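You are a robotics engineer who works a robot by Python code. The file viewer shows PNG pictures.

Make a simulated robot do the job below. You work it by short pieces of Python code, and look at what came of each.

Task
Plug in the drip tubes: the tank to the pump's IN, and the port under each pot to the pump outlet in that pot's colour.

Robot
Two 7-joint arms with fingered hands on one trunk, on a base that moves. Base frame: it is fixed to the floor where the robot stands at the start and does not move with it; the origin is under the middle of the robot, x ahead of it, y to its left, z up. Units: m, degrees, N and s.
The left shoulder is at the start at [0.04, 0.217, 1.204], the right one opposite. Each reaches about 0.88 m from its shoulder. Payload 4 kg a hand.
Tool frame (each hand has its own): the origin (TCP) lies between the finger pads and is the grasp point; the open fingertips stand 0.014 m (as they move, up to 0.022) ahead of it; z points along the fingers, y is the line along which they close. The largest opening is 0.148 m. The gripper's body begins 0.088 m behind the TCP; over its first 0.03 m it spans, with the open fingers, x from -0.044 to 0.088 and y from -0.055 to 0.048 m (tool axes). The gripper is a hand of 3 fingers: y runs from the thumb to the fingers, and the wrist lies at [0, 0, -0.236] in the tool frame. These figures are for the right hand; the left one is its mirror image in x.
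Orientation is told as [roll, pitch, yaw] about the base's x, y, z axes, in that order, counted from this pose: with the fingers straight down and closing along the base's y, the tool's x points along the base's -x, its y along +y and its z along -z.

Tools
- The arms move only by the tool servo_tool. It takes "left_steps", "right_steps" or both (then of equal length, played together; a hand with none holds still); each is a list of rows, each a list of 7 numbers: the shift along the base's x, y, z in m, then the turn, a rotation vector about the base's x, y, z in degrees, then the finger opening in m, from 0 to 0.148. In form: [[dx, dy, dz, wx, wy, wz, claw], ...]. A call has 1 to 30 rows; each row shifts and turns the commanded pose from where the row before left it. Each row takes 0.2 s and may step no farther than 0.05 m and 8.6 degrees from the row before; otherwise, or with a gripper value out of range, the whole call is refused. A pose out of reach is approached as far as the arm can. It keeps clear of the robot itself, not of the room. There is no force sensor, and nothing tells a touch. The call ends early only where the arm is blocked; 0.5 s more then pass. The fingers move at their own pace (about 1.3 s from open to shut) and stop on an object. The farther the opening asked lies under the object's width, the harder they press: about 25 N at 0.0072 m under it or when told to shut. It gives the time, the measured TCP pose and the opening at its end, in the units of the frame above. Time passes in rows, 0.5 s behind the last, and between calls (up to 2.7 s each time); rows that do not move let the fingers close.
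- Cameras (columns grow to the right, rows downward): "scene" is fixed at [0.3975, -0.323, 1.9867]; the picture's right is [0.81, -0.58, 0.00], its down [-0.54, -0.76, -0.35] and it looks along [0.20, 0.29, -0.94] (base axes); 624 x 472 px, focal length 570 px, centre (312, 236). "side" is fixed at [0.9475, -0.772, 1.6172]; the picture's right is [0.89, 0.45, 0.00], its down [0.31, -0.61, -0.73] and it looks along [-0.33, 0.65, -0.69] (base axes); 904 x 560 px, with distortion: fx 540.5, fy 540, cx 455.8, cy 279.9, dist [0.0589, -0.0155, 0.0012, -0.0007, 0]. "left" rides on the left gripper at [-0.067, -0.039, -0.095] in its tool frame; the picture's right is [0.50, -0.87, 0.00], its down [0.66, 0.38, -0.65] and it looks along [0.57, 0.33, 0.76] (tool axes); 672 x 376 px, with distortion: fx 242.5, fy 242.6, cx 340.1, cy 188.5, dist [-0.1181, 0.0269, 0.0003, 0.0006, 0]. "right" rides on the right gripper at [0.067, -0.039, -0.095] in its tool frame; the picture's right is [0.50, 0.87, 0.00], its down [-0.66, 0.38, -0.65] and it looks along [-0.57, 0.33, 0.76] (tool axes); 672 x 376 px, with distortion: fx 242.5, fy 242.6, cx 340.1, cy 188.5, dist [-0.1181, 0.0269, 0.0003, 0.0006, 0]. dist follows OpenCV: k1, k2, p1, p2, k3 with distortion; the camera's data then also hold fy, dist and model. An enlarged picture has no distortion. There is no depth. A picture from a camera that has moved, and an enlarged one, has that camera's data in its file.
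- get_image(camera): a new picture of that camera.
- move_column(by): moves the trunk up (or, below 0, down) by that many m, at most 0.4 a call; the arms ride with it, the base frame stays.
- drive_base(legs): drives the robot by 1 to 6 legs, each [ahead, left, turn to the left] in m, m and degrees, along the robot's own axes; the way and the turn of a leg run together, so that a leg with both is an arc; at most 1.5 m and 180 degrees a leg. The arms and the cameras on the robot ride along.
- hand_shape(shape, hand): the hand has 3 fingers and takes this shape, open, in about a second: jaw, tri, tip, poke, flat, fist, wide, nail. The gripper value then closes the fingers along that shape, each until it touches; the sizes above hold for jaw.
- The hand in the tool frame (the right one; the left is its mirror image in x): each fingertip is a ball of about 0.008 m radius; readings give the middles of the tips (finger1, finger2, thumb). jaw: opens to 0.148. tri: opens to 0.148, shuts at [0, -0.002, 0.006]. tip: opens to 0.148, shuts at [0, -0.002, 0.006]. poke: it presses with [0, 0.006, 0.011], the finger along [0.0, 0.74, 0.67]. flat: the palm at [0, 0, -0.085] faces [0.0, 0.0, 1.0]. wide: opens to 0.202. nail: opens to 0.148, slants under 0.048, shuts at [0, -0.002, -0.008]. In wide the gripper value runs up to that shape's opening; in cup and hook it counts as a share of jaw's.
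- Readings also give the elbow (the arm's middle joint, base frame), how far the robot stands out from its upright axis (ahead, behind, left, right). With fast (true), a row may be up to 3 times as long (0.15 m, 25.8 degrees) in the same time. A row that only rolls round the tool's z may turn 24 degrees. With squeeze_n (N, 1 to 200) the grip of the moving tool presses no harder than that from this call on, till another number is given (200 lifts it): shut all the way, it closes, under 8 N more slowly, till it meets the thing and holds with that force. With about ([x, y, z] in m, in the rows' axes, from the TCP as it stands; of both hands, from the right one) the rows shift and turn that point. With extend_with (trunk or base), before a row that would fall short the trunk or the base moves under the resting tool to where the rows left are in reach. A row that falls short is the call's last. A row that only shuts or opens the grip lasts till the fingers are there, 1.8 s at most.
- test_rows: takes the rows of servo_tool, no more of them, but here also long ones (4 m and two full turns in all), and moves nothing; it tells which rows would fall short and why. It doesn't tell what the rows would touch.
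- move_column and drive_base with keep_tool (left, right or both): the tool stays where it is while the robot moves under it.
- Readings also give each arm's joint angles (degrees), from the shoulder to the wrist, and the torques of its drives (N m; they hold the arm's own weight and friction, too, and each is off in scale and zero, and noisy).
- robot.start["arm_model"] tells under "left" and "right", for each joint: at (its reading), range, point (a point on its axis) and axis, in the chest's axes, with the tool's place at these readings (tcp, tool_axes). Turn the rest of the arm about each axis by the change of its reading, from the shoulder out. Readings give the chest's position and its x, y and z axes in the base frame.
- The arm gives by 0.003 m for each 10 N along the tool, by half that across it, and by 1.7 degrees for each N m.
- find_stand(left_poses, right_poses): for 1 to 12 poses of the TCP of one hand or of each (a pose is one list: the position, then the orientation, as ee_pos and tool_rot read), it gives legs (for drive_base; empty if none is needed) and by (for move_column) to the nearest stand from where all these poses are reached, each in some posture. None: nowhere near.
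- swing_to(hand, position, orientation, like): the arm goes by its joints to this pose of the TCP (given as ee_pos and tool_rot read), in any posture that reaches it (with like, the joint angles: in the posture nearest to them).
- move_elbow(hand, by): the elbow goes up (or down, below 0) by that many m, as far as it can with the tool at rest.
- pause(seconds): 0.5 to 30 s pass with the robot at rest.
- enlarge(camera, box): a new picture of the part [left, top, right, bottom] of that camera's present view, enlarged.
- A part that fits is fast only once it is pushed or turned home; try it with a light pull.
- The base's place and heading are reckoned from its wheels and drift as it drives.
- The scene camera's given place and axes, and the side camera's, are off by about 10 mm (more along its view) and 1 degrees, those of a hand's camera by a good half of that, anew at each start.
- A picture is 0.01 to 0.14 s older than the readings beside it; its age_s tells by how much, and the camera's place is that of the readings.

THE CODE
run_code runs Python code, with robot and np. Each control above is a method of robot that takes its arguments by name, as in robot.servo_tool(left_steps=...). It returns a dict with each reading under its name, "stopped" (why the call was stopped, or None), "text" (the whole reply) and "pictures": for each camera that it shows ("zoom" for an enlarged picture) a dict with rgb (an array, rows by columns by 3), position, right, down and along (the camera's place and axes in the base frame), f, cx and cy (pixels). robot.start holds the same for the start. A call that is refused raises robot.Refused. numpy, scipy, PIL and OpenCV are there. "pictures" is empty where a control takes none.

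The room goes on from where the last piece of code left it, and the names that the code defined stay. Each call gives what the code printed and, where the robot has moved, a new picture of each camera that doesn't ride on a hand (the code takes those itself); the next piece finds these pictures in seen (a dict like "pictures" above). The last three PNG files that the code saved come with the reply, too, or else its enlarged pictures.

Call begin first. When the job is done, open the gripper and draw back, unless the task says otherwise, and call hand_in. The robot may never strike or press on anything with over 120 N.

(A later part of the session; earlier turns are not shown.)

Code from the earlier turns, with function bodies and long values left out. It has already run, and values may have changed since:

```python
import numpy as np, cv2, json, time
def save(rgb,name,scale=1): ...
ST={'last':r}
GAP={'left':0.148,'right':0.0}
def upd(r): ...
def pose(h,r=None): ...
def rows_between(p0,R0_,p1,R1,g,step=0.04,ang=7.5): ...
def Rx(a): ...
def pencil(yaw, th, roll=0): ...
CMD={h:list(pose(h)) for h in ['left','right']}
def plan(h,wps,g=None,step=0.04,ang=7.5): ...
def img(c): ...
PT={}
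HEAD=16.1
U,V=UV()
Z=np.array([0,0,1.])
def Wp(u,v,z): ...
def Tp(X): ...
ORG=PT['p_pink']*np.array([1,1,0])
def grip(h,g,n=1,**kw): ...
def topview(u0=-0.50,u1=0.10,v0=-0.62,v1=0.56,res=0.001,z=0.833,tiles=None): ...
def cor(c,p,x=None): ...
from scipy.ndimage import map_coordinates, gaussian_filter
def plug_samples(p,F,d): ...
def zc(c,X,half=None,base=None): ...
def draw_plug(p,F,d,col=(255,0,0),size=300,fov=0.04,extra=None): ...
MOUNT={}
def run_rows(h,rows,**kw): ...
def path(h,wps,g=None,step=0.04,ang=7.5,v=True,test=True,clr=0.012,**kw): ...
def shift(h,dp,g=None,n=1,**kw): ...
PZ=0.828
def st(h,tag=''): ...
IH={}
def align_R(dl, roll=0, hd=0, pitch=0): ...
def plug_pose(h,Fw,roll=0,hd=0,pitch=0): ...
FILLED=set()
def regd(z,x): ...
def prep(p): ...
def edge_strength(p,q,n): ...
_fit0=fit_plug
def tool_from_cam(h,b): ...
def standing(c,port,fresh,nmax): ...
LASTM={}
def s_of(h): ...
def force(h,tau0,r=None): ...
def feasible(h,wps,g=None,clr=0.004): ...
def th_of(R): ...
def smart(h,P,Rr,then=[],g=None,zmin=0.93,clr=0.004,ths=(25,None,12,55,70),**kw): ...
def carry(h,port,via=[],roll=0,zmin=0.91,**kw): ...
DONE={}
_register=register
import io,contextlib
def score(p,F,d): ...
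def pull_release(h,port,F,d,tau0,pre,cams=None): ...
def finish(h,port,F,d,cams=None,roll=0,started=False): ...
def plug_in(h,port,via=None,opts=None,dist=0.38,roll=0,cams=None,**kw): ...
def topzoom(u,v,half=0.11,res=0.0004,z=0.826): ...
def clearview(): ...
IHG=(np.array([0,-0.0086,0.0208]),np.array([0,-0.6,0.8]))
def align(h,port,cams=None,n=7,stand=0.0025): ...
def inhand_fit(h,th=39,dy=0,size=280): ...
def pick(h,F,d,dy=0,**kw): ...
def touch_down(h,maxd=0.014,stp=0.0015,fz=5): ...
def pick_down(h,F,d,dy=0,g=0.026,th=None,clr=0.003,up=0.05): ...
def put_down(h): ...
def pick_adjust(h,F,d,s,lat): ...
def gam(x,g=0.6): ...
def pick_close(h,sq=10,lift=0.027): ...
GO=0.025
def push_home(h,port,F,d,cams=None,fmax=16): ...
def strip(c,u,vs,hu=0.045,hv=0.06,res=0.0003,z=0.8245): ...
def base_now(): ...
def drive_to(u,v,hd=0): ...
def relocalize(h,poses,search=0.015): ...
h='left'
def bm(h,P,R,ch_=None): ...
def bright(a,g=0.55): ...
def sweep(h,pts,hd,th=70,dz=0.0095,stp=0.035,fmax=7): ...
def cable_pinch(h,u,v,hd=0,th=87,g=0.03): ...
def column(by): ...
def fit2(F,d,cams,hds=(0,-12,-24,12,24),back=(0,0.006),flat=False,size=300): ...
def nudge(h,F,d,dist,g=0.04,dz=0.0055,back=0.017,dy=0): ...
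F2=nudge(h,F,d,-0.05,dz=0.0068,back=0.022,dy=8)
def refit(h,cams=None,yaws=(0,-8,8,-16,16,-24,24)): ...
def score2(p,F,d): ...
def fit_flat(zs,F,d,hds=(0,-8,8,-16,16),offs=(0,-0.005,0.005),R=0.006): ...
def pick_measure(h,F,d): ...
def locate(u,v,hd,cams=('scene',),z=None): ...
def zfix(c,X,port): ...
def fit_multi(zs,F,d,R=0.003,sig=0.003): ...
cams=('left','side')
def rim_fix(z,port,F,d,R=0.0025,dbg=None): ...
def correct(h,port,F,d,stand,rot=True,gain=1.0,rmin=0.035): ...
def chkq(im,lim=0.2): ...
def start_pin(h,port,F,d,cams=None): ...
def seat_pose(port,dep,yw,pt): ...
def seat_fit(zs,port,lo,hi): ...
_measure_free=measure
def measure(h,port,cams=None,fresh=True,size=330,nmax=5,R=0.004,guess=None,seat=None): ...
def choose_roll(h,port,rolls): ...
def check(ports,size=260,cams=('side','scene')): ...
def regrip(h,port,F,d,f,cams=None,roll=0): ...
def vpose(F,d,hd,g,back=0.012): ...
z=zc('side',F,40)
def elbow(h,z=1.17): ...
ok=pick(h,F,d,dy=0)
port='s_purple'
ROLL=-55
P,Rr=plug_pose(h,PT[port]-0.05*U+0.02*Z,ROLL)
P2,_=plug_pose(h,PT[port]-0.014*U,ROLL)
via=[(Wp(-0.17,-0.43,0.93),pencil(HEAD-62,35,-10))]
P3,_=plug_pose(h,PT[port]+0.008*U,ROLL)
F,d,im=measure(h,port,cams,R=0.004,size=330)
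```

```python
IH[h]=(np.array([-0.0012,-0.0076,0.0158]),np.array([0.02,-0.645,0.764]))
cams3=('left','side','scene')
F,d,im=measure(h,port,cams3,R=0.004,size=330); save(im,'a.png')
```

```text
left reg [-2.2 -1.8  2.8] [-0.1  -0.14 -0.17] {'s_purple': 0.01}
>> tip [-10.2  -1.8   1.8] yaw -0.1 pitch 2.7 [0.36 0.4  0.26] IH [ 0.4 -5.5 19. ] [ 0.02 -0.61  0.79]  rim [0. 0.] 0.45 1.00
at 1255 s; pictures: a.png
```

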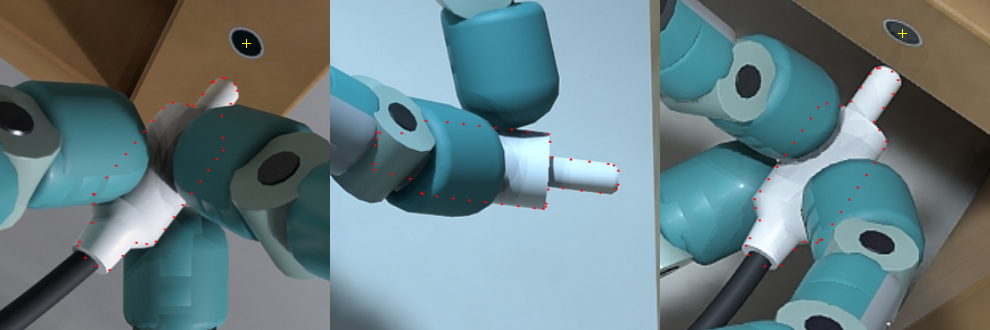

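```python
RAYB={'left':0.,'right':0.}
def ray_bias(h):
    Fl,dl=IH[h]; t=np.array(ST['last'][h+'_fingertips']); M=t[:2].mean(0); r=Fl-0.012*dl-MOUNT[h][0]; r/=np.linalg.norm(r)
    n=np.array([0,dl[2],-dl[1]]); n/=np.linalg.norm(n); A=Fl-((Fl-M)@dl)*dl
    ex=A[0]-0.5*M[0]-(-0.0004 if h=='left' else 0); en=(A-M)@n+0.0002
    b=float(np.clip((ex*r[0]+en*(r@n))/(r[0]**2+(r@n)**2),-0.004,0.004)); print('ray bias %.1f (ex %.1f en %.1f)'%(b*1000,ex*1000,en*1000)); return b,r
def regrip(h,port,F,d,f,cams=None,roll=0):
    if GAP[h]<0.02 and ST['last'][h+'_finger_gap']>0.0155:
        b,r=ray_bias(h); RAYB[h]=0.8*b*(pose(h)[1]@r)
    if f[0]>3: shift(h,-min(0.004,0.0005*f[0])*U)
    for t in range(4):
        dep=LASTM['off'][0]
        if GAP[h]<0.02: grip(h,GO)
        F,d,im=measure(h,port,cams,size=260,seat=(max(0,dep-4),min(14.7,dep+4))); chkq(im); dep=LASTM['off'][0]
        Rt=pose(h)[1]; p=LASTM['p']+RAYB[h]; sag=-0.02*d[2]
        Rn=align_R(IHG[1],roll); up=Rx(0)@(Rn@np.array([0,-IHG[1][2],IHG[1][1]]))
        Pn=PT[port]+(dep/1000-0.0139+0.0005+0.0005*t)*U-Rn@IHG[0]+0.7*sag*Z+(-0.0007-0.001*t)*up
        rows=rows_between(p,Rt,Pn,Rn,GO,0.006,4); run_rows(h,rows+[[0,0,0,0,0,0,GO]])
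        grip(h,0.019,squeeze_n=14); grip(h,0.0,squeeze_n=14); upd(robot.pause(seconds=0.5)); st(h,'regrip')
        F,d,im=measure(h,port,cams,size=260,seat=(max(0,dep-2.1),min(14.7,dep+2.1))); print('s',s_of(h)); chkq(im)
        if ST['last'][h+'_finger_gap']>0.0165: return F,d,im
    save(im,'a.png'); raise RuntimeError('no firm regrip')
Rn=align_R(IHG[1],0); print(Rn@np.array([0,-IHG[1][2],IHG[1][1]]))
ray_bias(h)
F,d,im=align(h,port,cams3); save(im,'a.png')
F,d,im,tau0,f=start_pin(h,port,F,d,cams3); save(im,'b.png'); ray_bias(h)
```

```text
[ 0. -0.  1.]
ray bias 1.4 (ex 0.6 en 1.0)
left reg [-2.2 -1.8  2.8] [-0.1  -0.14 -0.17] {'s_purple': 0.01}
>> tip [-10.2  -1.9   1.8] yaw -0.1 pitch 2.7 [0.34 0.41 0.3 ] IH [ 0.4 -5.5 19. ] [ 0.02 -0.61  0.79]  rim [0. 0.] 0.45 1.00
left no holes
>> tip [ 0.6  1.8 -2.7] yaw 2.4 pitch 0.7 [0.31 0.2  0.18] IH [ 0.8 -5.2 19.6] [-0.   -0.63  0.78]  rim [2.4 1.9] 0.01 0.26 X
left reg [-1.6 -1.2  1.7] [-0.06 -0.08 -0.12] {'s_purple': 0.01}
>> tip [-3.7 -0.9  1.9] yaw -2.0 pitch -0.0 [0.32 0.3  0.31] IH [ 0.4 -5.5 19.2] [ 0.02 -0.6   0.8 ]  rim [ 0. -0.] 0.39 0.83
left no holes
>> tip [-2.5 -0.1 -0.2] yaw -1.8 pitch -0.2 [0.31 0.34 0.31] IH [ 0.1 -5.6 18.7] [ 0.02 -0.61  0.8 ]  rim [ 0.9 -2.8] 0.34 0.72
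left no holes
>> tip [ 5.4 -0.7 -1.9] yaw -7.7 pitch -1.5 [0.27 0.22 0.15] IH [ 1.3 -4.3 20.1] [ 0.06 -0.53  0.85]  rim [ 0.4 -2.8] 0.04 0.15 X
force [-1.9  2.3  2. ]
Traceback (most recent call last):
  File "code190", line 26, in <module>
    F,d,im,tau0,f=start_pin(h,port,F,d,cams3); save(im,'b.png'); ray_bias(h)
                  ~~~~~~~~~^^^^^^^^^^^^^^^^^^
  File "code161", line 8, in start_pin
    if off[0]<1.8 or np.hypot(off[1],off[2])>1.8: save(im,'a.png'); raise RuntimeError('pin not in')
                                                                    ^^^^^^^^^^^^^^^^^^^^^^^^^^^^^^^^
RuntimeError: pin not in
at 1259 s; pictures: scene, side, a.png
```

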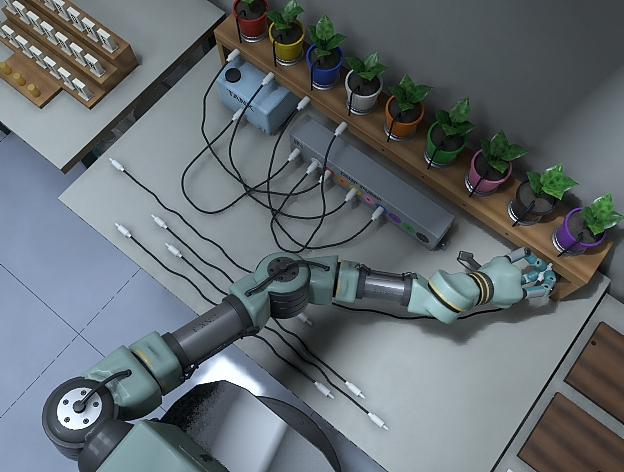

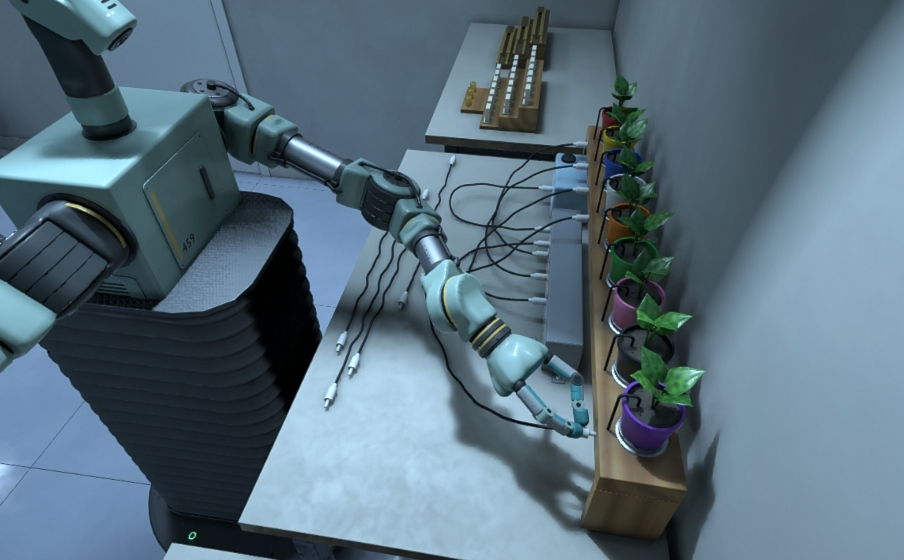

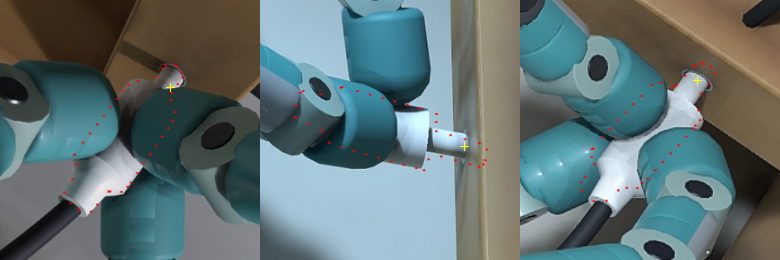

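```python
LASTX={}
def register(c,target,nmax=7,show=None):
    s=io.StringIO()
    with contextlib.redirect_stdout(s): x,b=_register(c,target,nmax,show)
    t=s.getvalue()
    if target+"'" in t: LASTX[(c,target)]=x
    elif (c,target) in LASTX: x=LASTX[(c,target)]
    elif 'no holes' in t or t.count(':')<2: print(t.strip())
    return x,b
def start_pin(h,port,F,d,cams=None,first=True):
    tau0=ST['last'][h+'_joint torques']; off=LASTM['off']
    if first: shift(h,(0.0042-off[0]/1000)*U-0.7*((off[1]+0.1)*V+(off[2]+0.1)*Z)/1000,n=4)
    f=force(h,tau0)
    F,d,im=measure(h,port,cams,size=260,seat=(-0.5,5)); off=LASTM['off']; print('force',f)
    if off[0]<1.8 or f[0]>11: save(im,'a.png'); raise RuntimeError('pin not in')
    for i in range(2):
        stp=min(6.5,9.5-off[0]) if i==0 else 3.5
        shift(h,stp/1000*U,n=3); f=force(h,tau0); print('force',f)
        F,d,im=measure(h,port,cams,size=260,seat=(off[0]+0.3*stp,min(14.7,off[0]+stp+0.6))); off=LASTM['off']; chkq(im)
        if off[0]>6.8 or f[0]>12: break
    return F,d,im,tau0,f
F,d,im,tau0,f=start_pin(h,port,F,d,cams3,first=False); save(im,'b.png'); ray_bias(h)
```

```text
>> seat depth 3.2 yaw -2.2 pitch -3.0 [0.23 0.43] camshift [-1.  -0.5 -0.6] IH [ 3.6 -4.6 18.2] [-0.02 -0.58  0.82]
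force [0. 0. 0.]
force [ 5.3 -3.2 -1.7]
>> seat depth 7.6 yaw -1.5 pitch 0.8 [0.18 0.39] camshift [-4.1 -1.9 -2. ] IH [ 3.1 -6.9 19.4] [ 0.03 -0.62  0.79]
ray bias 2.5 (ex 3.2 en 0.5)
at 1260 s; pictures: scene, side, b.png
```

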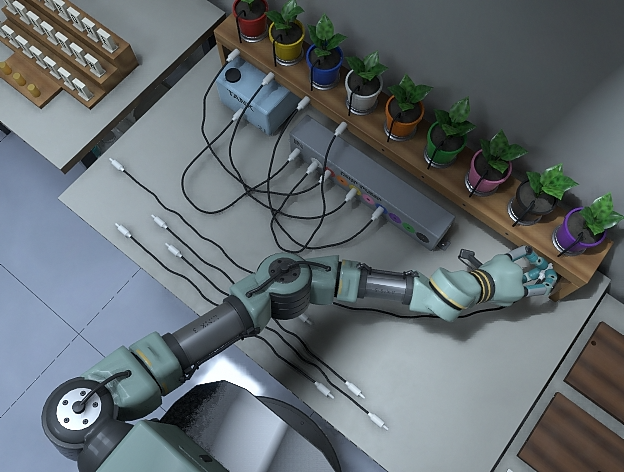

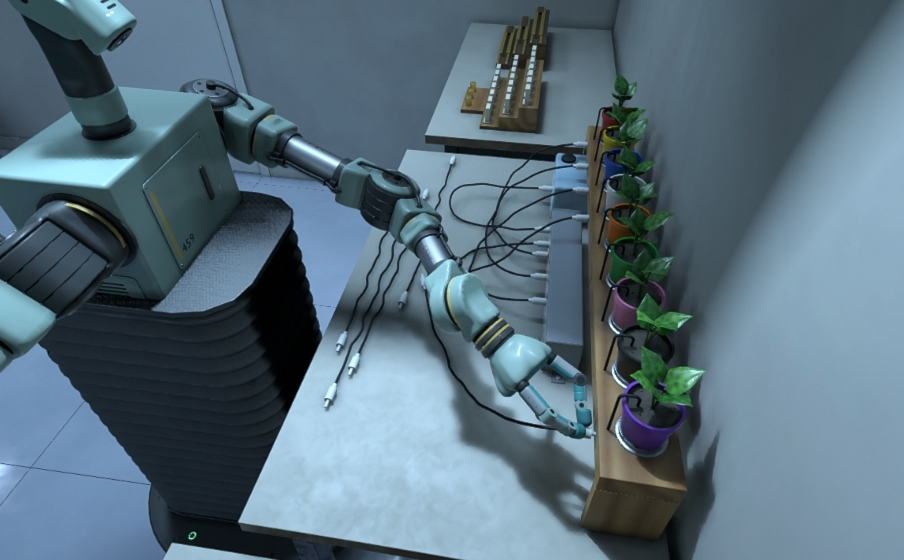

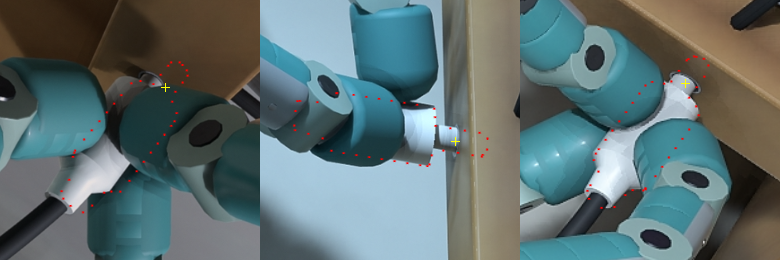

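```python
shift(h,0.002*U); f=force(h,tau0); print(f)
RAYB[h]=0.0014*(pose(h)[1]@np.array([0.52,0.26,0.82]))
shift(h,-0.001*U); grip(h,GO)
F,d,im=measure(h,port,cams3,size=300,seat=(5,11)); save(im,'a.png')
```

```text
[ 7.  -1.6 -1.5]
>> seat depth 9.3 yaw -1.5 pitch 0.0 [0.36 0.46] camshift [ 0.8  0.4 -2.7] IH [ 5.  -2.2 13.5] [ 0.02 -0.61  0.79]
at 1263 s; pictures: scene, side, a.png
```

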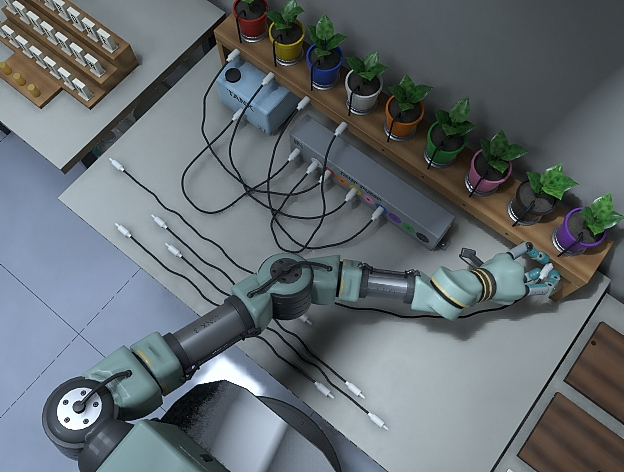

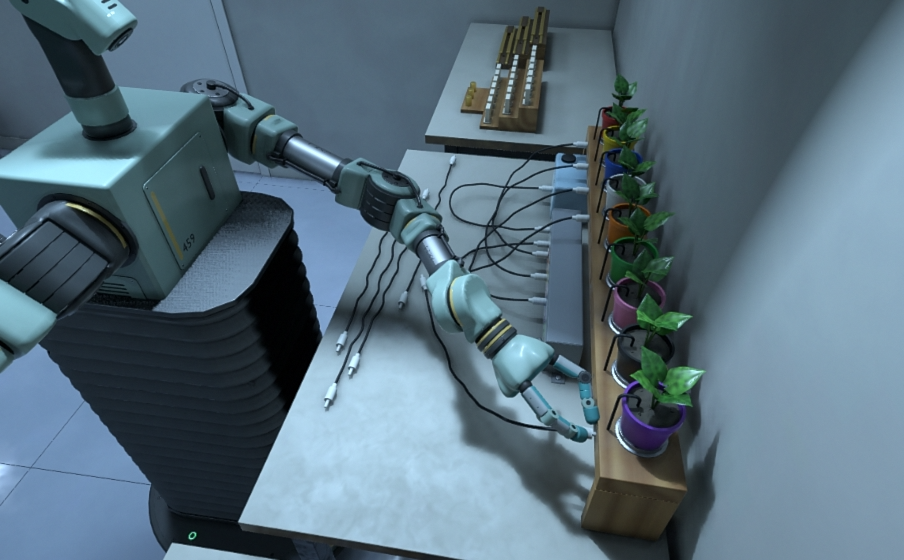

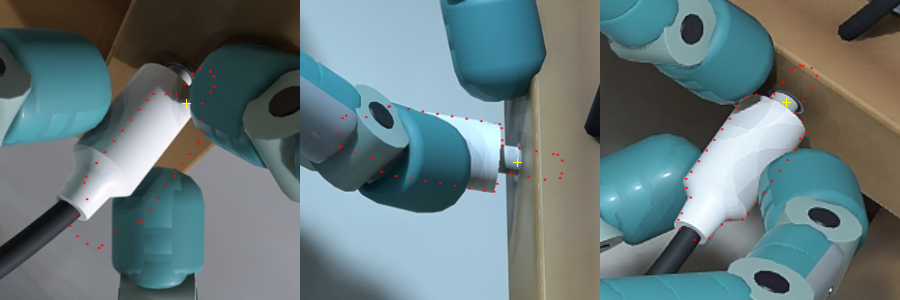

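```python
def shift_search(z,F,d,R=0.007,sig=0.006):
    prep(z); pts,uv,n=plug_samples(z,F,d); sc=z['f']/((F-z['position'])@z['along']); s_=max(1,0.00025*sc); g=np.arange(-R*sc,R*sc,s_)
    gx,gy=np.meshgrid(g,g); sh=np.stack([gx,gy],-1).reshape(-1,1,2)
    e=edge_strength(z,uv[None,::2]+sh,n[None,::2]); M=np.sqrt(np.clip(e/0.3,0,1)).mean(1).reshape(gx.shape); M=gaussian_filter(M,0.0003*sc/s_)
    L=map_coordinates(z['g'],[(uv[::2,1]-0.002*sc*n[::2,1])[None]+sh[...,1],(uv[::2,0]-0.002*sc*n[::2,0])[None]+sh[...,0]],order=0,mode='nearest').mean(1).reshape(gx.shape)
    M=M*np.exp(0.5*(L-L.max()))*np.exp(-0.1*(gx**2+gy**2)/(sig*sc)**2); i=np.unravel_index(M.argmax(),M.shape)
    return (gx[i]*z['right']+gy[i]*z['down'])/sc
def measure(h,port,cams=None,fresh=True,size=330,nmax=5,R=0.004,guess=None,seat=None):
    if seat is None: return _measure_free(h,port,cams,fresh,size,nmax,R,guess)
    o='left' if h=='right' else 'right'; cams=cams or (h,o,'side'); F,d=PT[port]-0.004*U,U; zs=[]
    for c in cams:
        if c==o: xo,bo=standing(c,port,fresh,nmax); zs.append(regd(zc(c,F-0.003*d-xo[:3],56,bo),xo))
        elif c!=h: zs.append(zfix(c,F,port))
    x,s=seat_fit(zs,port,*seat); F,d=seat_pose(port,*x)
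    b=cor(h,img(h)); x0=LASTX.get((h,port),np.zeros(6)); p,Rt=tool_from_cam(h,regd(b,x0)); z=regd(zc(h,F-0.008*d-x0[:3],110,b),x0)
    r=F-0.01*d-z['position']; r/=np.linalg.norm(r)
    F1,d1,q1=_fit0([z],F+shift_search(z,F,d),d,rngs=(0.001,0.0006,0.0004),prior=(0.001,0.03))
    dl=(F-0.012*d)-(F1-0.012*d1); dl-=(dl@r)*r; z=dict(z); z['position']=z['position']+dl; p=p+dl
    IH[h]=(Rt.T@(F-p),Rt.T@d); off=np.array([x[0],0,0]); q=np.array([q1[0],round(s,2)]); LASTM.update(off=off,q=q,p=p,zs=[z]+zs,tilt=x[1:])
    print('>> seat depth %.1f yaw %.1f pitch %.1f'%tuple(x),q,'camshift',(Tp(ORG+dl)*1000).round(1),'IH',(IH[h][0]*1000).round(1),IH[h][1].round(2))
    return F,d,np.hstack([draw_plug(z,F,d,size=size,fov=0.033,extra=[PT[port]]) for z in [z]+zs])
F,d,im=measure(h,port,cams3,size=300,seat=(7,11)); save(im,'a.png')
```

```text
>> seat depth 9.1 yaw -1.5 pitch 0.0 [0.34 0.46] camshift [ 1.4  0.6 -2.7] IH [ 5.1 -1.6 13. ] [ 0.02 -0.61  0.79]
at 1263 s; pictures: a.png
```

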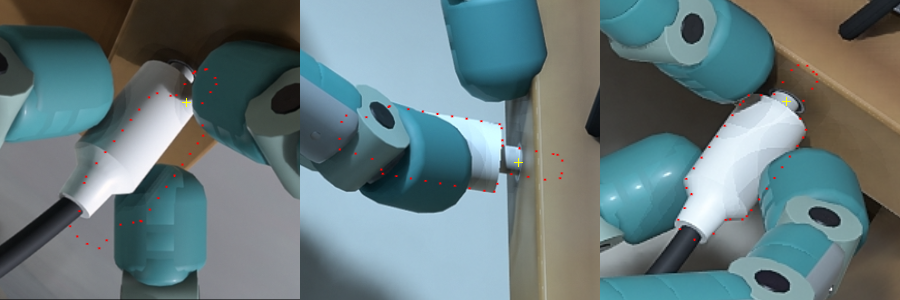

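```python
LASTX[(h,port)]=np.r_[(Wp(-0.002,-0.0017,0.0028)-ORG),0,0,0]
print(LASTX[(h,port)],ORG)
_ss=shift_search
def shift_search(z,F,d,R=0.003,sig=0.0015): return _ss(z,F,d,R,sig)
F,d,im=measure(h,port,cams3,size=300,seat=(7,11)); save(im,'a.png')
```

```text
[-0.0014 -0.0022  0.0028  0.      0.      0.    ] [0.775 0.028 0.   ]
>> seat depth 9.1 yaw -1.5 pitch 0.0 [0.44 0.46] camshift [-0.3 -0.1 -0.3] IH [-0.6 -3.2 16.5] [ 0.02 -0.61  0.79]
at 1263 s; pictures: a.png
```

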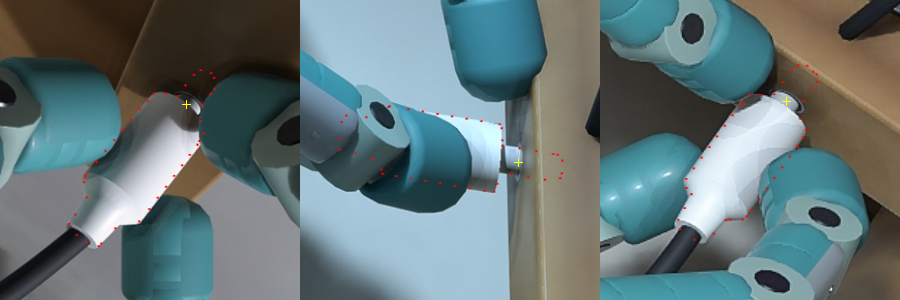

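```python
finish(h,port,F,d,cams3,roll=ROLL,started=True)
```

```text
>> seat depth 8.8 yaw -1.5 pitch -1.5 [0.41 0.46] camshift [-0.5 -0.3  0.3] IH [-0.9 -3.  16.4] [-0.  -0.6  0.8]
regrip gap 0.0199 [[-13.6, 6.0, 3.4], [12.1, 5.7, 4.7], [0.1, -11.1, 1.9]] z [0.9437 0.9645 0.9633] err [-1.5 -2.4  2.4]
>> seat depth 8.5 yaw -3.0 pitch -3.0 [0.38 0.4 ] camshift [-1.1 -0.6  0.7] IH [-0.  -9.6 22.3] [-0.02 -0.54  0.84]
s [24.  23.3 16.3]
force [ 9.3 -1.6  0.1]
>> seat depth 14.8 yaw -0.7 pitch 2.0 [0.32 0.34] camshift [ 0.   0.  -1.4] IH [ 0.6 -8.2 21.6] [ 0.03 -0.62  0.79]
s [24.8 22.5 15. ]
pull force [-3.4  4.1  1.2]
>> seat depth 14.8 yaw -1.5 pitch 0.0 [0.35 0.35] camshift [-0.8 -0.4 -0.3] IH [-0.1 -8.5 21.1] [ 0.01 -0.59  0.81]
>> seat depth 13.8 yaw 0.0 pitch 2.0 [0.68 0.55] camshift [-0.7  0.3 -1.9] IH [-42.9  -1.5  60.2] [ 0.02 -0.62  0.79]
at 1275 s; pictures: scene, side, b.png
```

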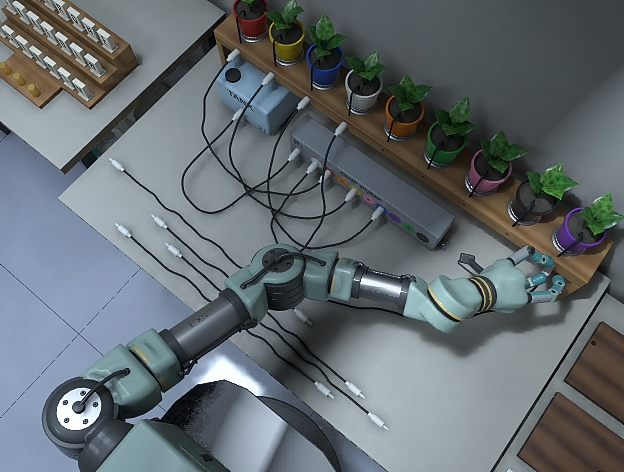

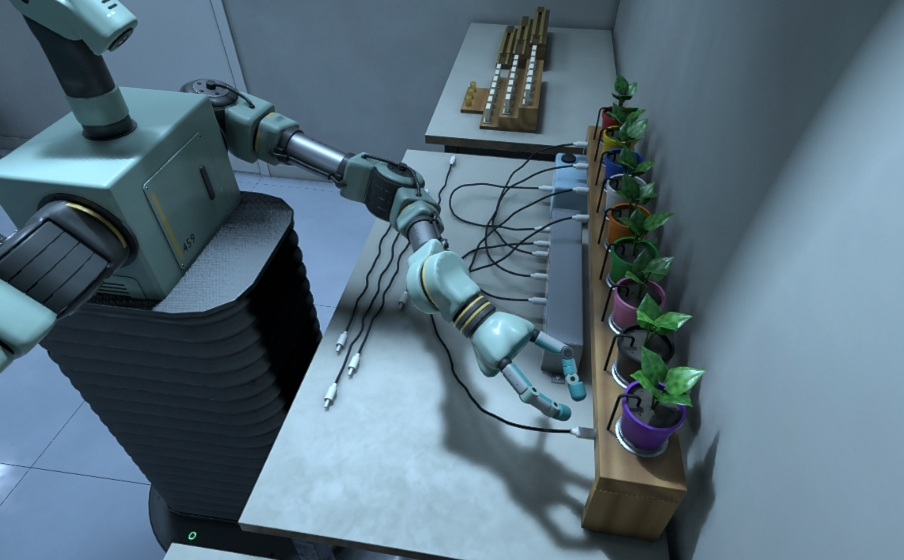

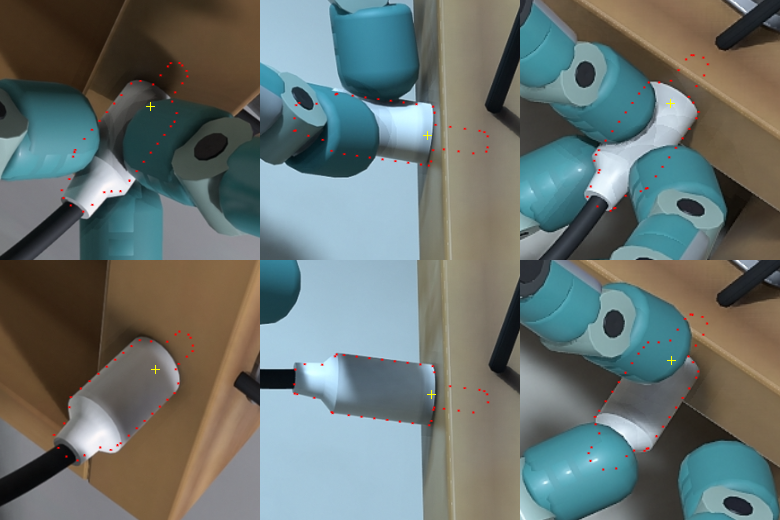

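```python
PL=(Wp(-0.22,0.45,1.10),pencil(HEAD+5,42))
path(h,[(CMD[h][0]-0.07*U+0.05*Z,CMD[h][1]),(Wp(-0.15,-0.1,1.08),pencil(HEAD-15,40)),PL],g=0.026,clr=0.01)
save(check([port]),'a.png')
im=topview(-0.42,0.1,-0.45,0.56,res=0.0009,z=0.825); save(im,'c.png')
```

```text
left at [-0.2218  0.4488  1.1038] err [-1.4 -1.7  3.8] [ 0.2 -0.   0.4] q [  86   96  -66  101  106  -73 -148]
s_purple [13.8 -0.7  2.7] fit [13.76  0.22  0.16] [0.48 0.53]
at 1282 s; pictures: scene, side, a.png, c.png
```

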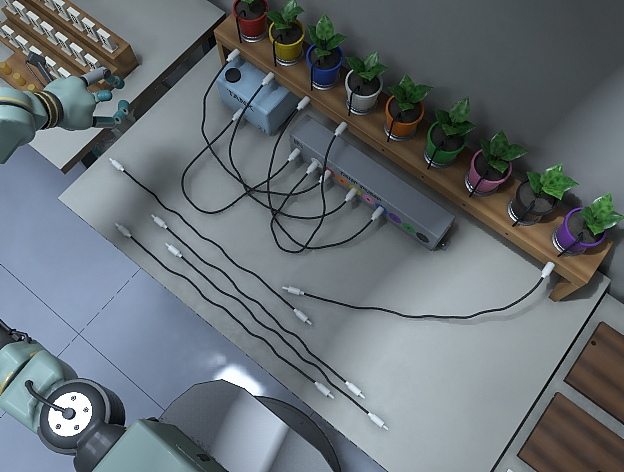

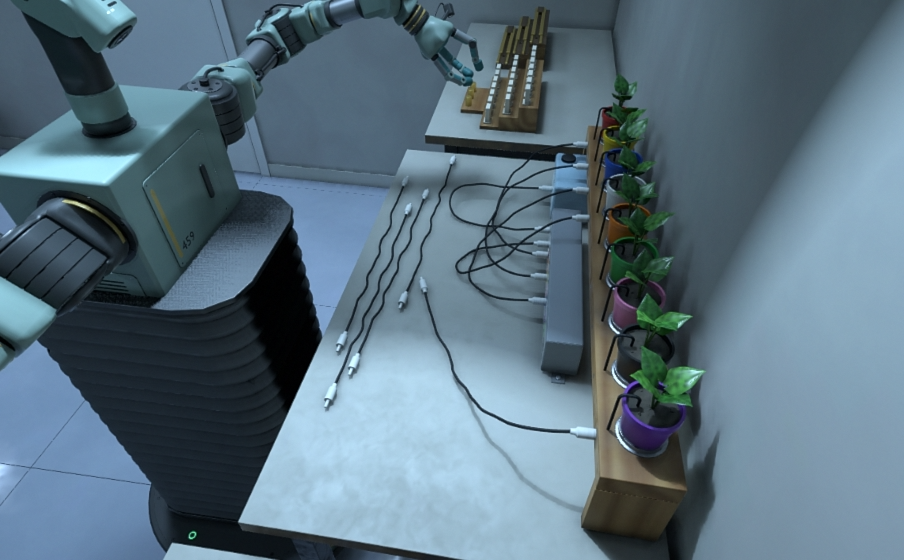

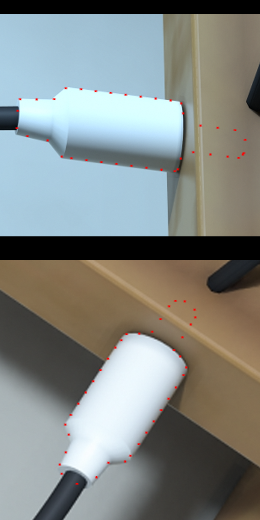

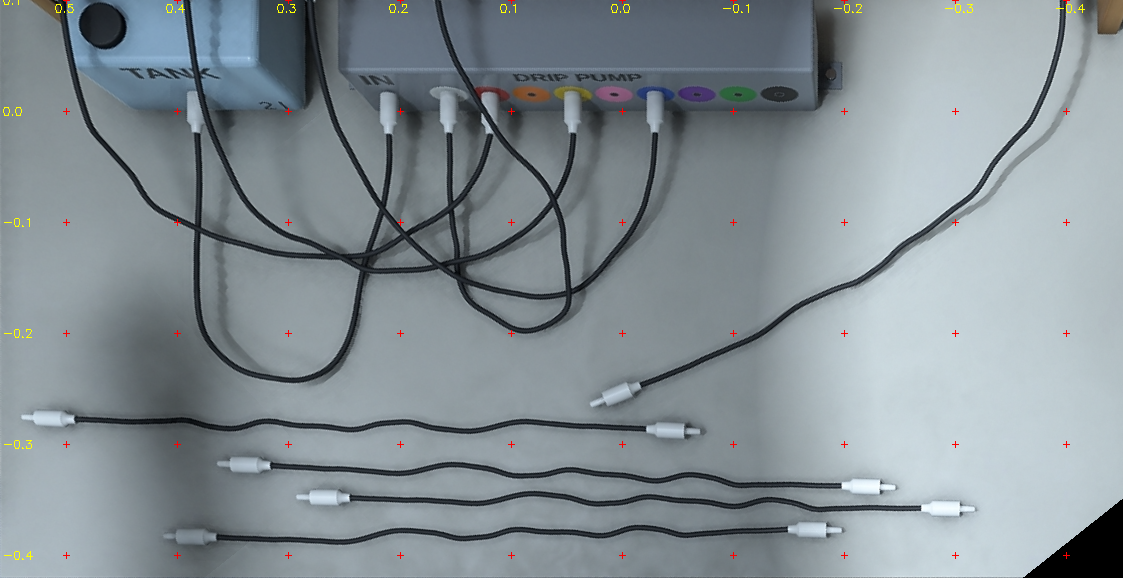

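```python
h='right'
F,d,im=locate(-0.259,0.016,110)
smart(h,Wp(-0.28,-0.45,1.08),pencil(HEAD+10,45),g=0.04,clr=0.02,ths=(None,25,55))
smart(h,Wp(-0.24,-0.12,0.98),pencil(HEAD+70,42),g=0.04,clr=0.02,ths=(None,25,55)); elbow(h,1.2)
F2=nudge(h,F,d,-0.04,dz=0.0068,back=0.016,dy=-12)
z=zc('side',Wp(-0.23,0.0,PZ),60); save(z['rgb'],'b.png'); print(Tp(F2))
```

```text
plug [-0.2595  0.0147  0.828 ] hd 111.9 [0.77] sc 0.91
[(None, 'right hand would fall short: row 8, 9, 10, 11 (row 8: joint 4 at its end (1 is at the shoulder); short by 0.01 m and 1.0 degrees; '), (25, 'right hand would fall short: row 6, 7, 8, 9, 10 (row 6: joint 4 at its end (1 is at the shoulder); short by 0.032 m and 5.0 degree'), (55, 'right hand would fall short: row 11, 12 (row 11: joint 4 at its end (1 is at the shoulder); short by 0.016 m and 3.0 degrees; the ')]
Traceback (most recent call last):
  File "code197", line 3, in <module>
    smart(h,Wp(-0.28,-0.45,1.08),pencil(HEAD+10,45),g=0.04,clr=0.02,ths=(None,25,55))
    ~~~~~^^^^^^^^^^^^^^^^^^^^^^^^^^^^^^^^^^^^^^^^^^^^^^^^^^^^^^^^^^^^^^^^^^^^^^^^^^^^
  File "code58", line 22, in smart
    print(msgs); raise RuntimeError('no way')
                 ^^^^^^^^^^^^^^^^^^^^^^^^^^^^
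RuntimeError: no way
at 1282 s; pictures: scene, side, 3581_zoom.png
```

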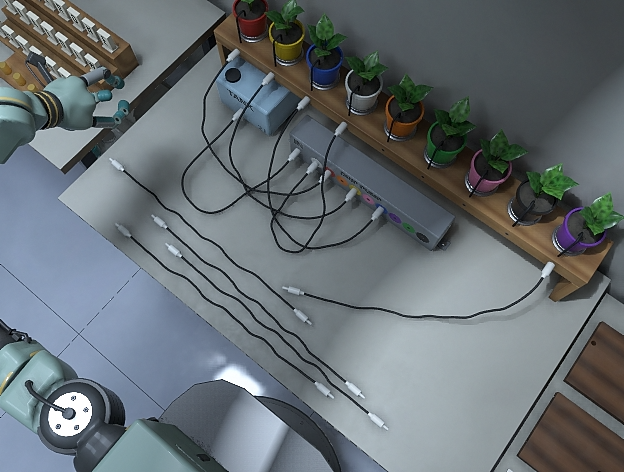

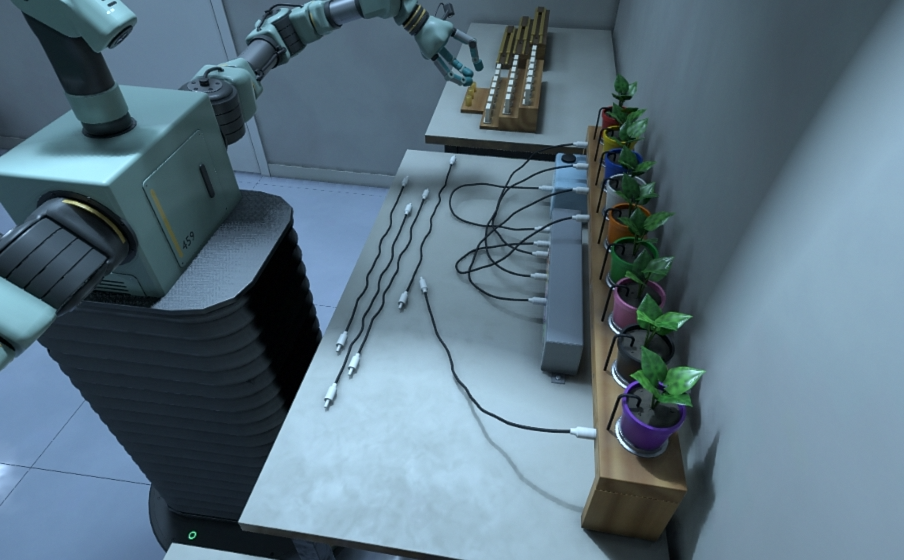

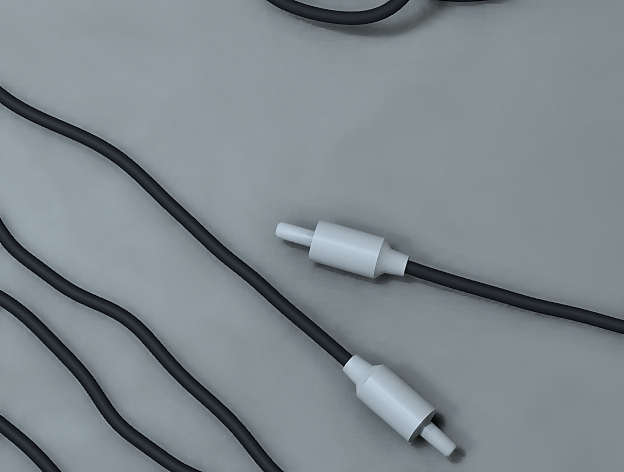

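```python
def repush(h,port,cams,roll=0):
    Rn=align_R(IHG[1],roll); Pn=PT[port]-Rn@IHG[0]
    smart(h,Pn-0.03*U+0.05*Z,Rn,g=GO,clr=0.005,ths=(None,25,55))
    path(h,[(Pn-0.012*U+0.016*Z,Rn),(Pn-0.002*U,Rn)],clr=-0.002,step=0.012)
    LASTM['off']=np.array([13.9,0,0]); RAYB[h]=0*Z
    global shift_search
    old=shift_search; shift_search=lambda z,F,d: _ss(z,F,d,0.005,0.003)
    try: F,d,im=measure(h,port,cams,size=300,seat=(12,14.8))
    finally: shift_search=old
    save(im,'a.png'); return F,d
F,d=repush(h,'s_purple',('right','side'))
```

```text
right at [ 0.0168 -0.3798  1.0114] err [ 0.2 -4.  -1.1] [-0.2  0.2 -0.3] q [ 102   41 -108   99   63  -66  -84]
right at [ 0.0462 -0.3797  0.9615] err [ 1.5 -3.5 -1. ] [-0.3  0.2 -0.3] q [  95   38 -108   90   56  -60  -86]
>> seat depth 14.0 yaw 0.0 pitch 2.0 [0.5  0.52] camshift [-1.3  0.3 -0.7] IH [ -3.6 -12.3  22.2] [-0.01 -0.63  0.78]
at 1287 s; pictures: scene, side, a.png
```

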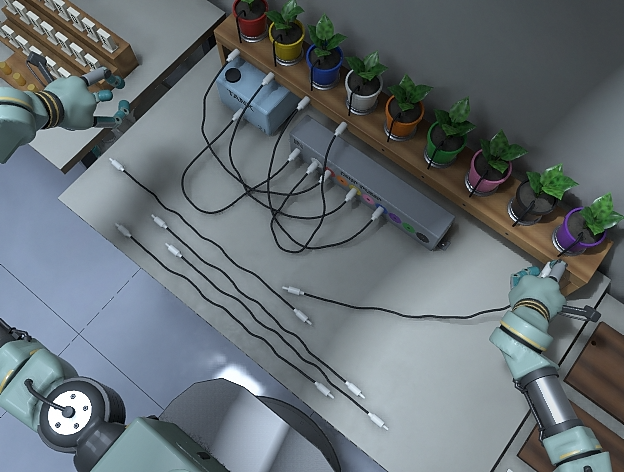

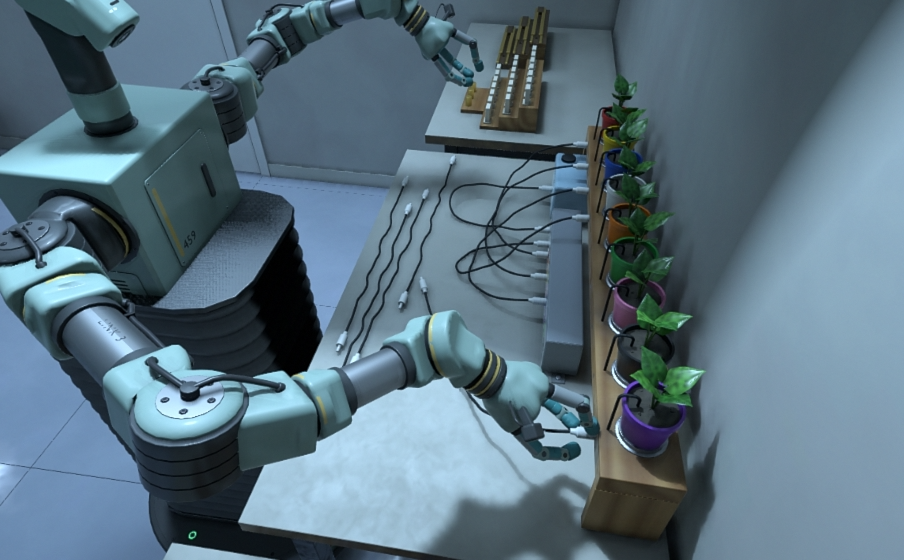

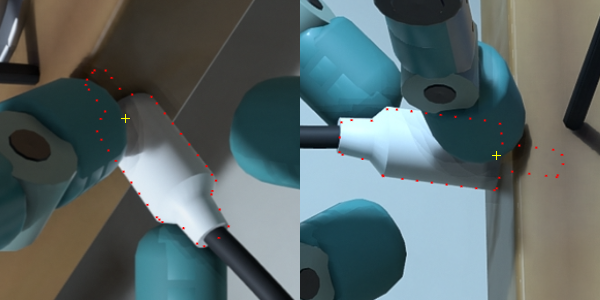

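```python
port='s_purple'; cR=('right','side')
Rt=pose(h)[1]; p=LASTM['p']; Rn=align_R(IHG[1],0); Pn=PT[port]-Rn@IHG[0]-0.001*Z; dp=Pn-p; print(Tp(ORG+dp)); du=dp@U
shift(h,dp-du*U,n=2); shift(h,min(du,0.002)*U,g=0.02,squeeze_n=14); grip(h,0.0,squeeze_n=14); upd(robot.pause(seconds=0.5)); st(h)
F,d,im=measure(h,port,cR,size=260,seat=(12,14.8)); print(s_of(h))
F,d,im,tau0,pre=push_home(h,port,F,d,cR); ims=[im]
def pull_release(h,port,F,d,tau0,pre,cams=None,fp=4.5):
    shift(h,-min(pre,0.010)*U,n=4); f=force(h,tau0)
    for i in range(4):
        if f[0]<-fp: break
        shift(h,-0.001*U); f=force(h,tau0)
    print('pull force',f); F,d,im=measure(h,port,cams,size=260,seat=(10,14.8)); dep=LASTM['off'][0]
    shift(h,0.0015*U)
    if dep<13.3: save(im,'a.png'); raise RuntimeError('came out')
    grip(h,0.026); FILLED.add(port); R=CMD[h][1]; up=R@np.array([0,-0.8,-0.6]); up-=(up@U)*U; up/=np.linalg.norm(up)
    shift(h,-0.012*U+0.016*up,n=3); shift(h,-0.016*U+0.035*(0.5*up+0.5*Z),n=2)
    F,d,im=measure(h,port,cams,size=260,seat=(10,14.8)); DONE[port]=LASTM['off'].round(2)
    return im
ims.append(pull_release(h,port,F,d,tau0,pre,cR)); save(np.vstack(ims),'b.png')
```

```text
[0.0032 0.0035 0.0013]
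 gap 0.0121 [[12.7, 6.0, 5.1], [-13.3, 7.3, 5.4], [-0.4, -11.4, 5.2]] z [0.9543 0.953  0.9681] err [ 2.6 -2.2 -1.7]
>> seat depth 13.8 yaw 0.0 pitch 0.0 [0.34 0.39] camshift [-1.1 -0.9 -1.4] IH [-0.2 -9.8 18.6] [-0.  -0.6  0.8]
[20.3 20.8  9.7]
force [12.5  1.9 -0.6]
>> seat depth 13.8 yaw 0.0 pitch 0.0 [0.35 0.39] camshift [-0.8 -0.8 -1.1] IH [-0.8 -8.  18.9] [-0.  -0.6  0.8]
s [20.3 20.3 10.8]
pull force [-4.9 -0.3  2.3]
>> seat depth 14.2 yaw -0.7 pitch 0.7 [0.34 0.39] camshift [-2.   0.7 -0.8] IH [-0.8 -9.1 19.9] [ 0.01 -0.61  0.79]
>> seat depth 13.8 yaw 0.0 pitch 0.0 [0.17 0.7 ] camshift [-0.4 -2.3 -1.3] IH [-2.8 17.2 75.4] [-0.  -0.6  0.8]
at 1299 s; pictures: scene, side, b.png
```

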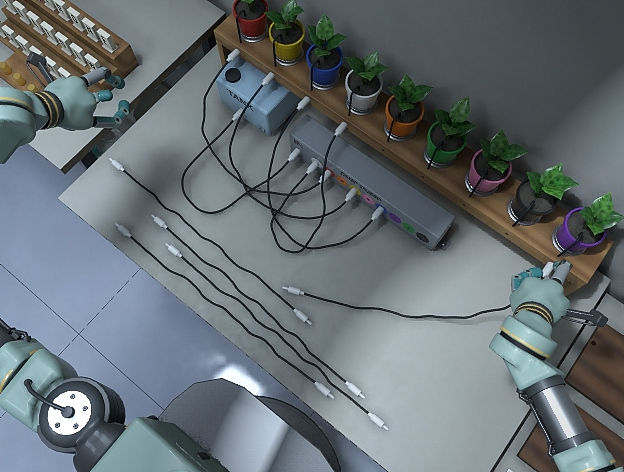

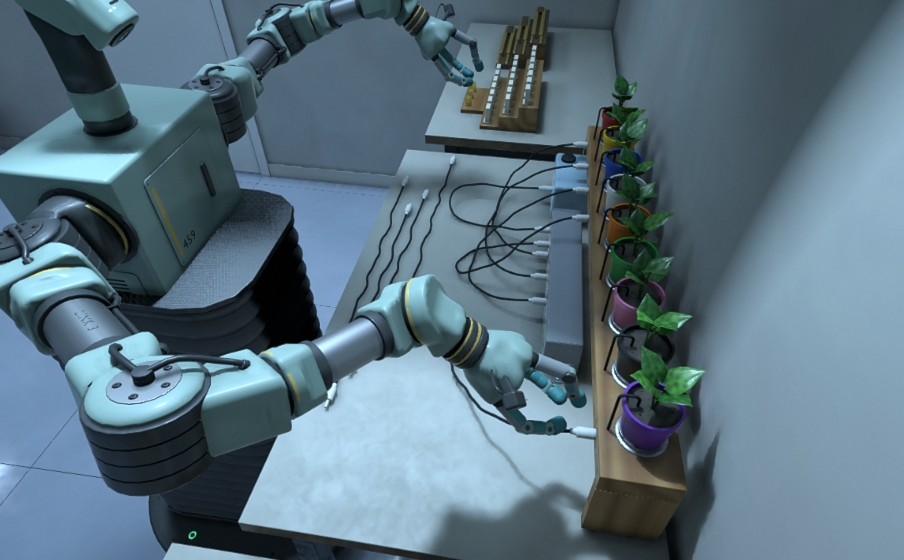

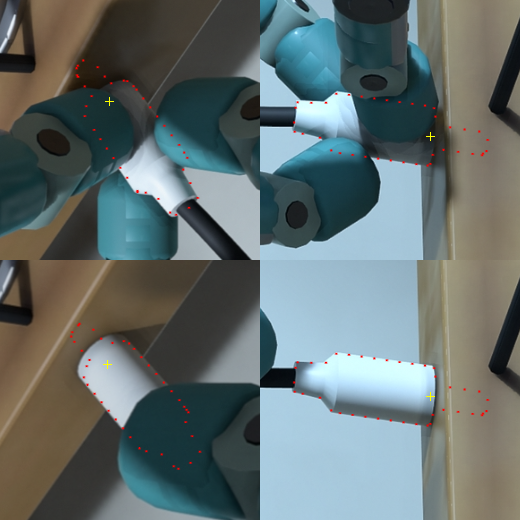

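```python
F,d,im=locate(-0.259,0.016,110)
shift(h,-0.04*U+0.04*Z,n=2)
smart(h,Wp(-0.20,-0.12,0.99),pencil(HEAD+70,42),g=0.04,clr=0.02,ths=(None,25,55)); elbow(h,1.2)
F2=nudge(h,F,d,-0.04,dz=0.0068,back=0.016,dy=-12)
z=zc('side',Wp(-0.23,0.0,PZ),60); save(z['rgb'],'b.png'); print(Tp(F2)); save(img(h)['rgb'],'a.png')
```

```text
plug [-0.2594  0.0147  0.828 ] hd 111.9 [0.76] sc 0.91
right at [-0.199  -0.125   0.9886] err [ 2.3 -4.5 -1.4] [-0.5 -0.4  0.2] q [ 104   34 -110  118   85  -33 -147]
elbow [0.6101, -0.5956, 1.2057] [101.5, 34.9, -105.2, 118.0, 87.0, -37.3, -148.3]
right at [-0.2548  0.0017  0.9085] err [ 0.3 -3.1 -1.5] [-0.3  0.2  0. ] q [ 114   -2 -144   99   44   24 -136]
 gap 0.0407 [[24.1, 15.0, 5.7], [-23.9, 13.0, 6.1], [-0.2, -27.7, 6.7]] z [0.8338 0.8353 0.8649] err [-0.5 -2.9 -1.1]
[-0.2223  0.0297  0.828 ]
at 1311 s; pictures: scene, side, b.png, a.png
```

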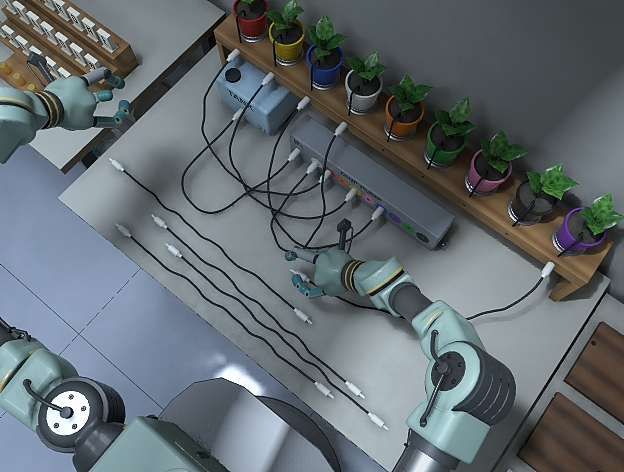

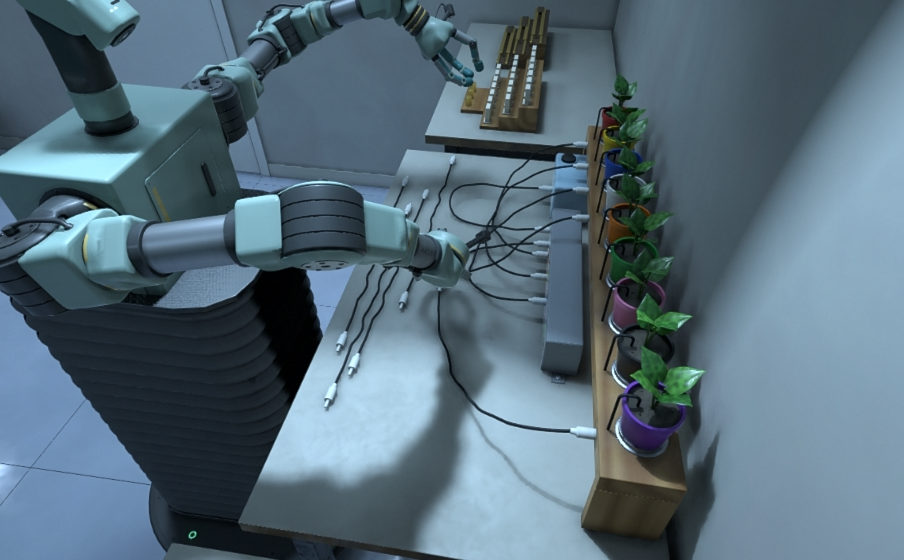

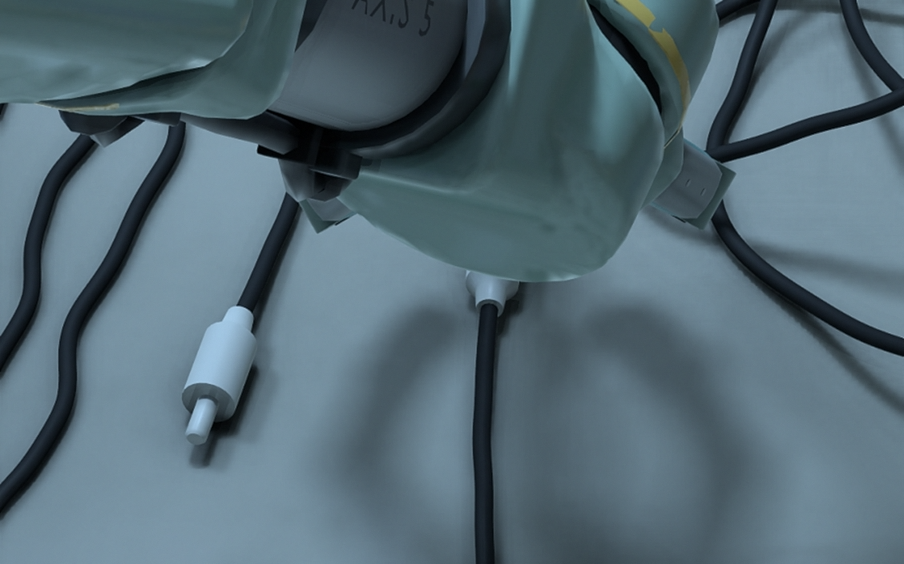

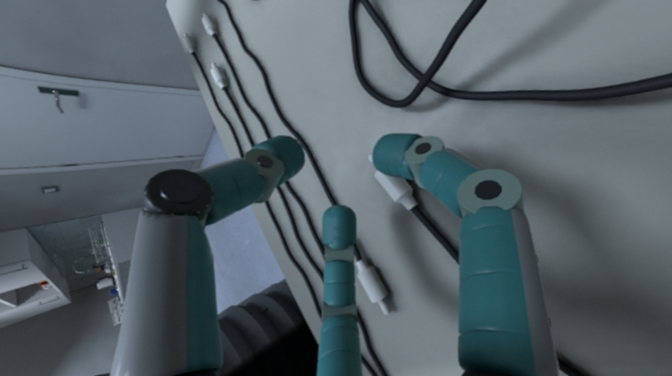

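```python
CMD['right'][0]=CMD['right'][0]+(0.0005*U-0.003*V-0.0007*Z)
F,d,im=locate(-0.228,0.025,100,cams=('right',)); save(im,'a.png')
ok=pick(h,F,d,dy=-3); print(ok)
```

```text
plug [-0.2205  0.0242  0.828 ] hd 98.3 [0.35] sc 0.51
right at [-0.2178  0.006   0.8485] err [-0.2 -1.2  1.9] [-0.1 -0.   0. ] q [ 101    2 -137   89   21   16 -116]
touch [(0.831, -0.5), (0.8302, -0.2), (0.8298, -0.7), (0.8291, -2.5), (0.8287, -4.6), (0.8288, -8.9)]
s 21.9 lat 1.1 dyaw 1.2 q [0.42] sc 0.43 tipz [0.8289 0.8287]
0.02 gap 0.0223 [[12.8, 4.4, 3.1], [-12.5, 3.3, 2.8], [0.2, -10.7, 2.5]] z [0.8276 0.8286 0.8392] err [ 1.4 -1.2 -1.1]
0.013 gap 0.0217 [[12.8, 4.4, 3.1], [-12.5, 3.3, 2.8], [-0.1, -12.4, 3.3]] z [0.8277 0.8286 0.84  ] err [ 0.8 -1.7 -0. ]
up gap 0.0206 [[12.7, 4.8, 2.9], [-12.5, 4.6, 2.0], [0.3, -10.8, 1.9]] z [0.8544 0.8551 0.8666] err [-0.1 -0.1 -0.1]
inhand [-0.5 -8.3 18.3] yaw -0.7 th 40.0 [0.5] s [20.4 20.6 11. ]
True
at 1322 s; pictures: scene, side, a.png, c.png
```

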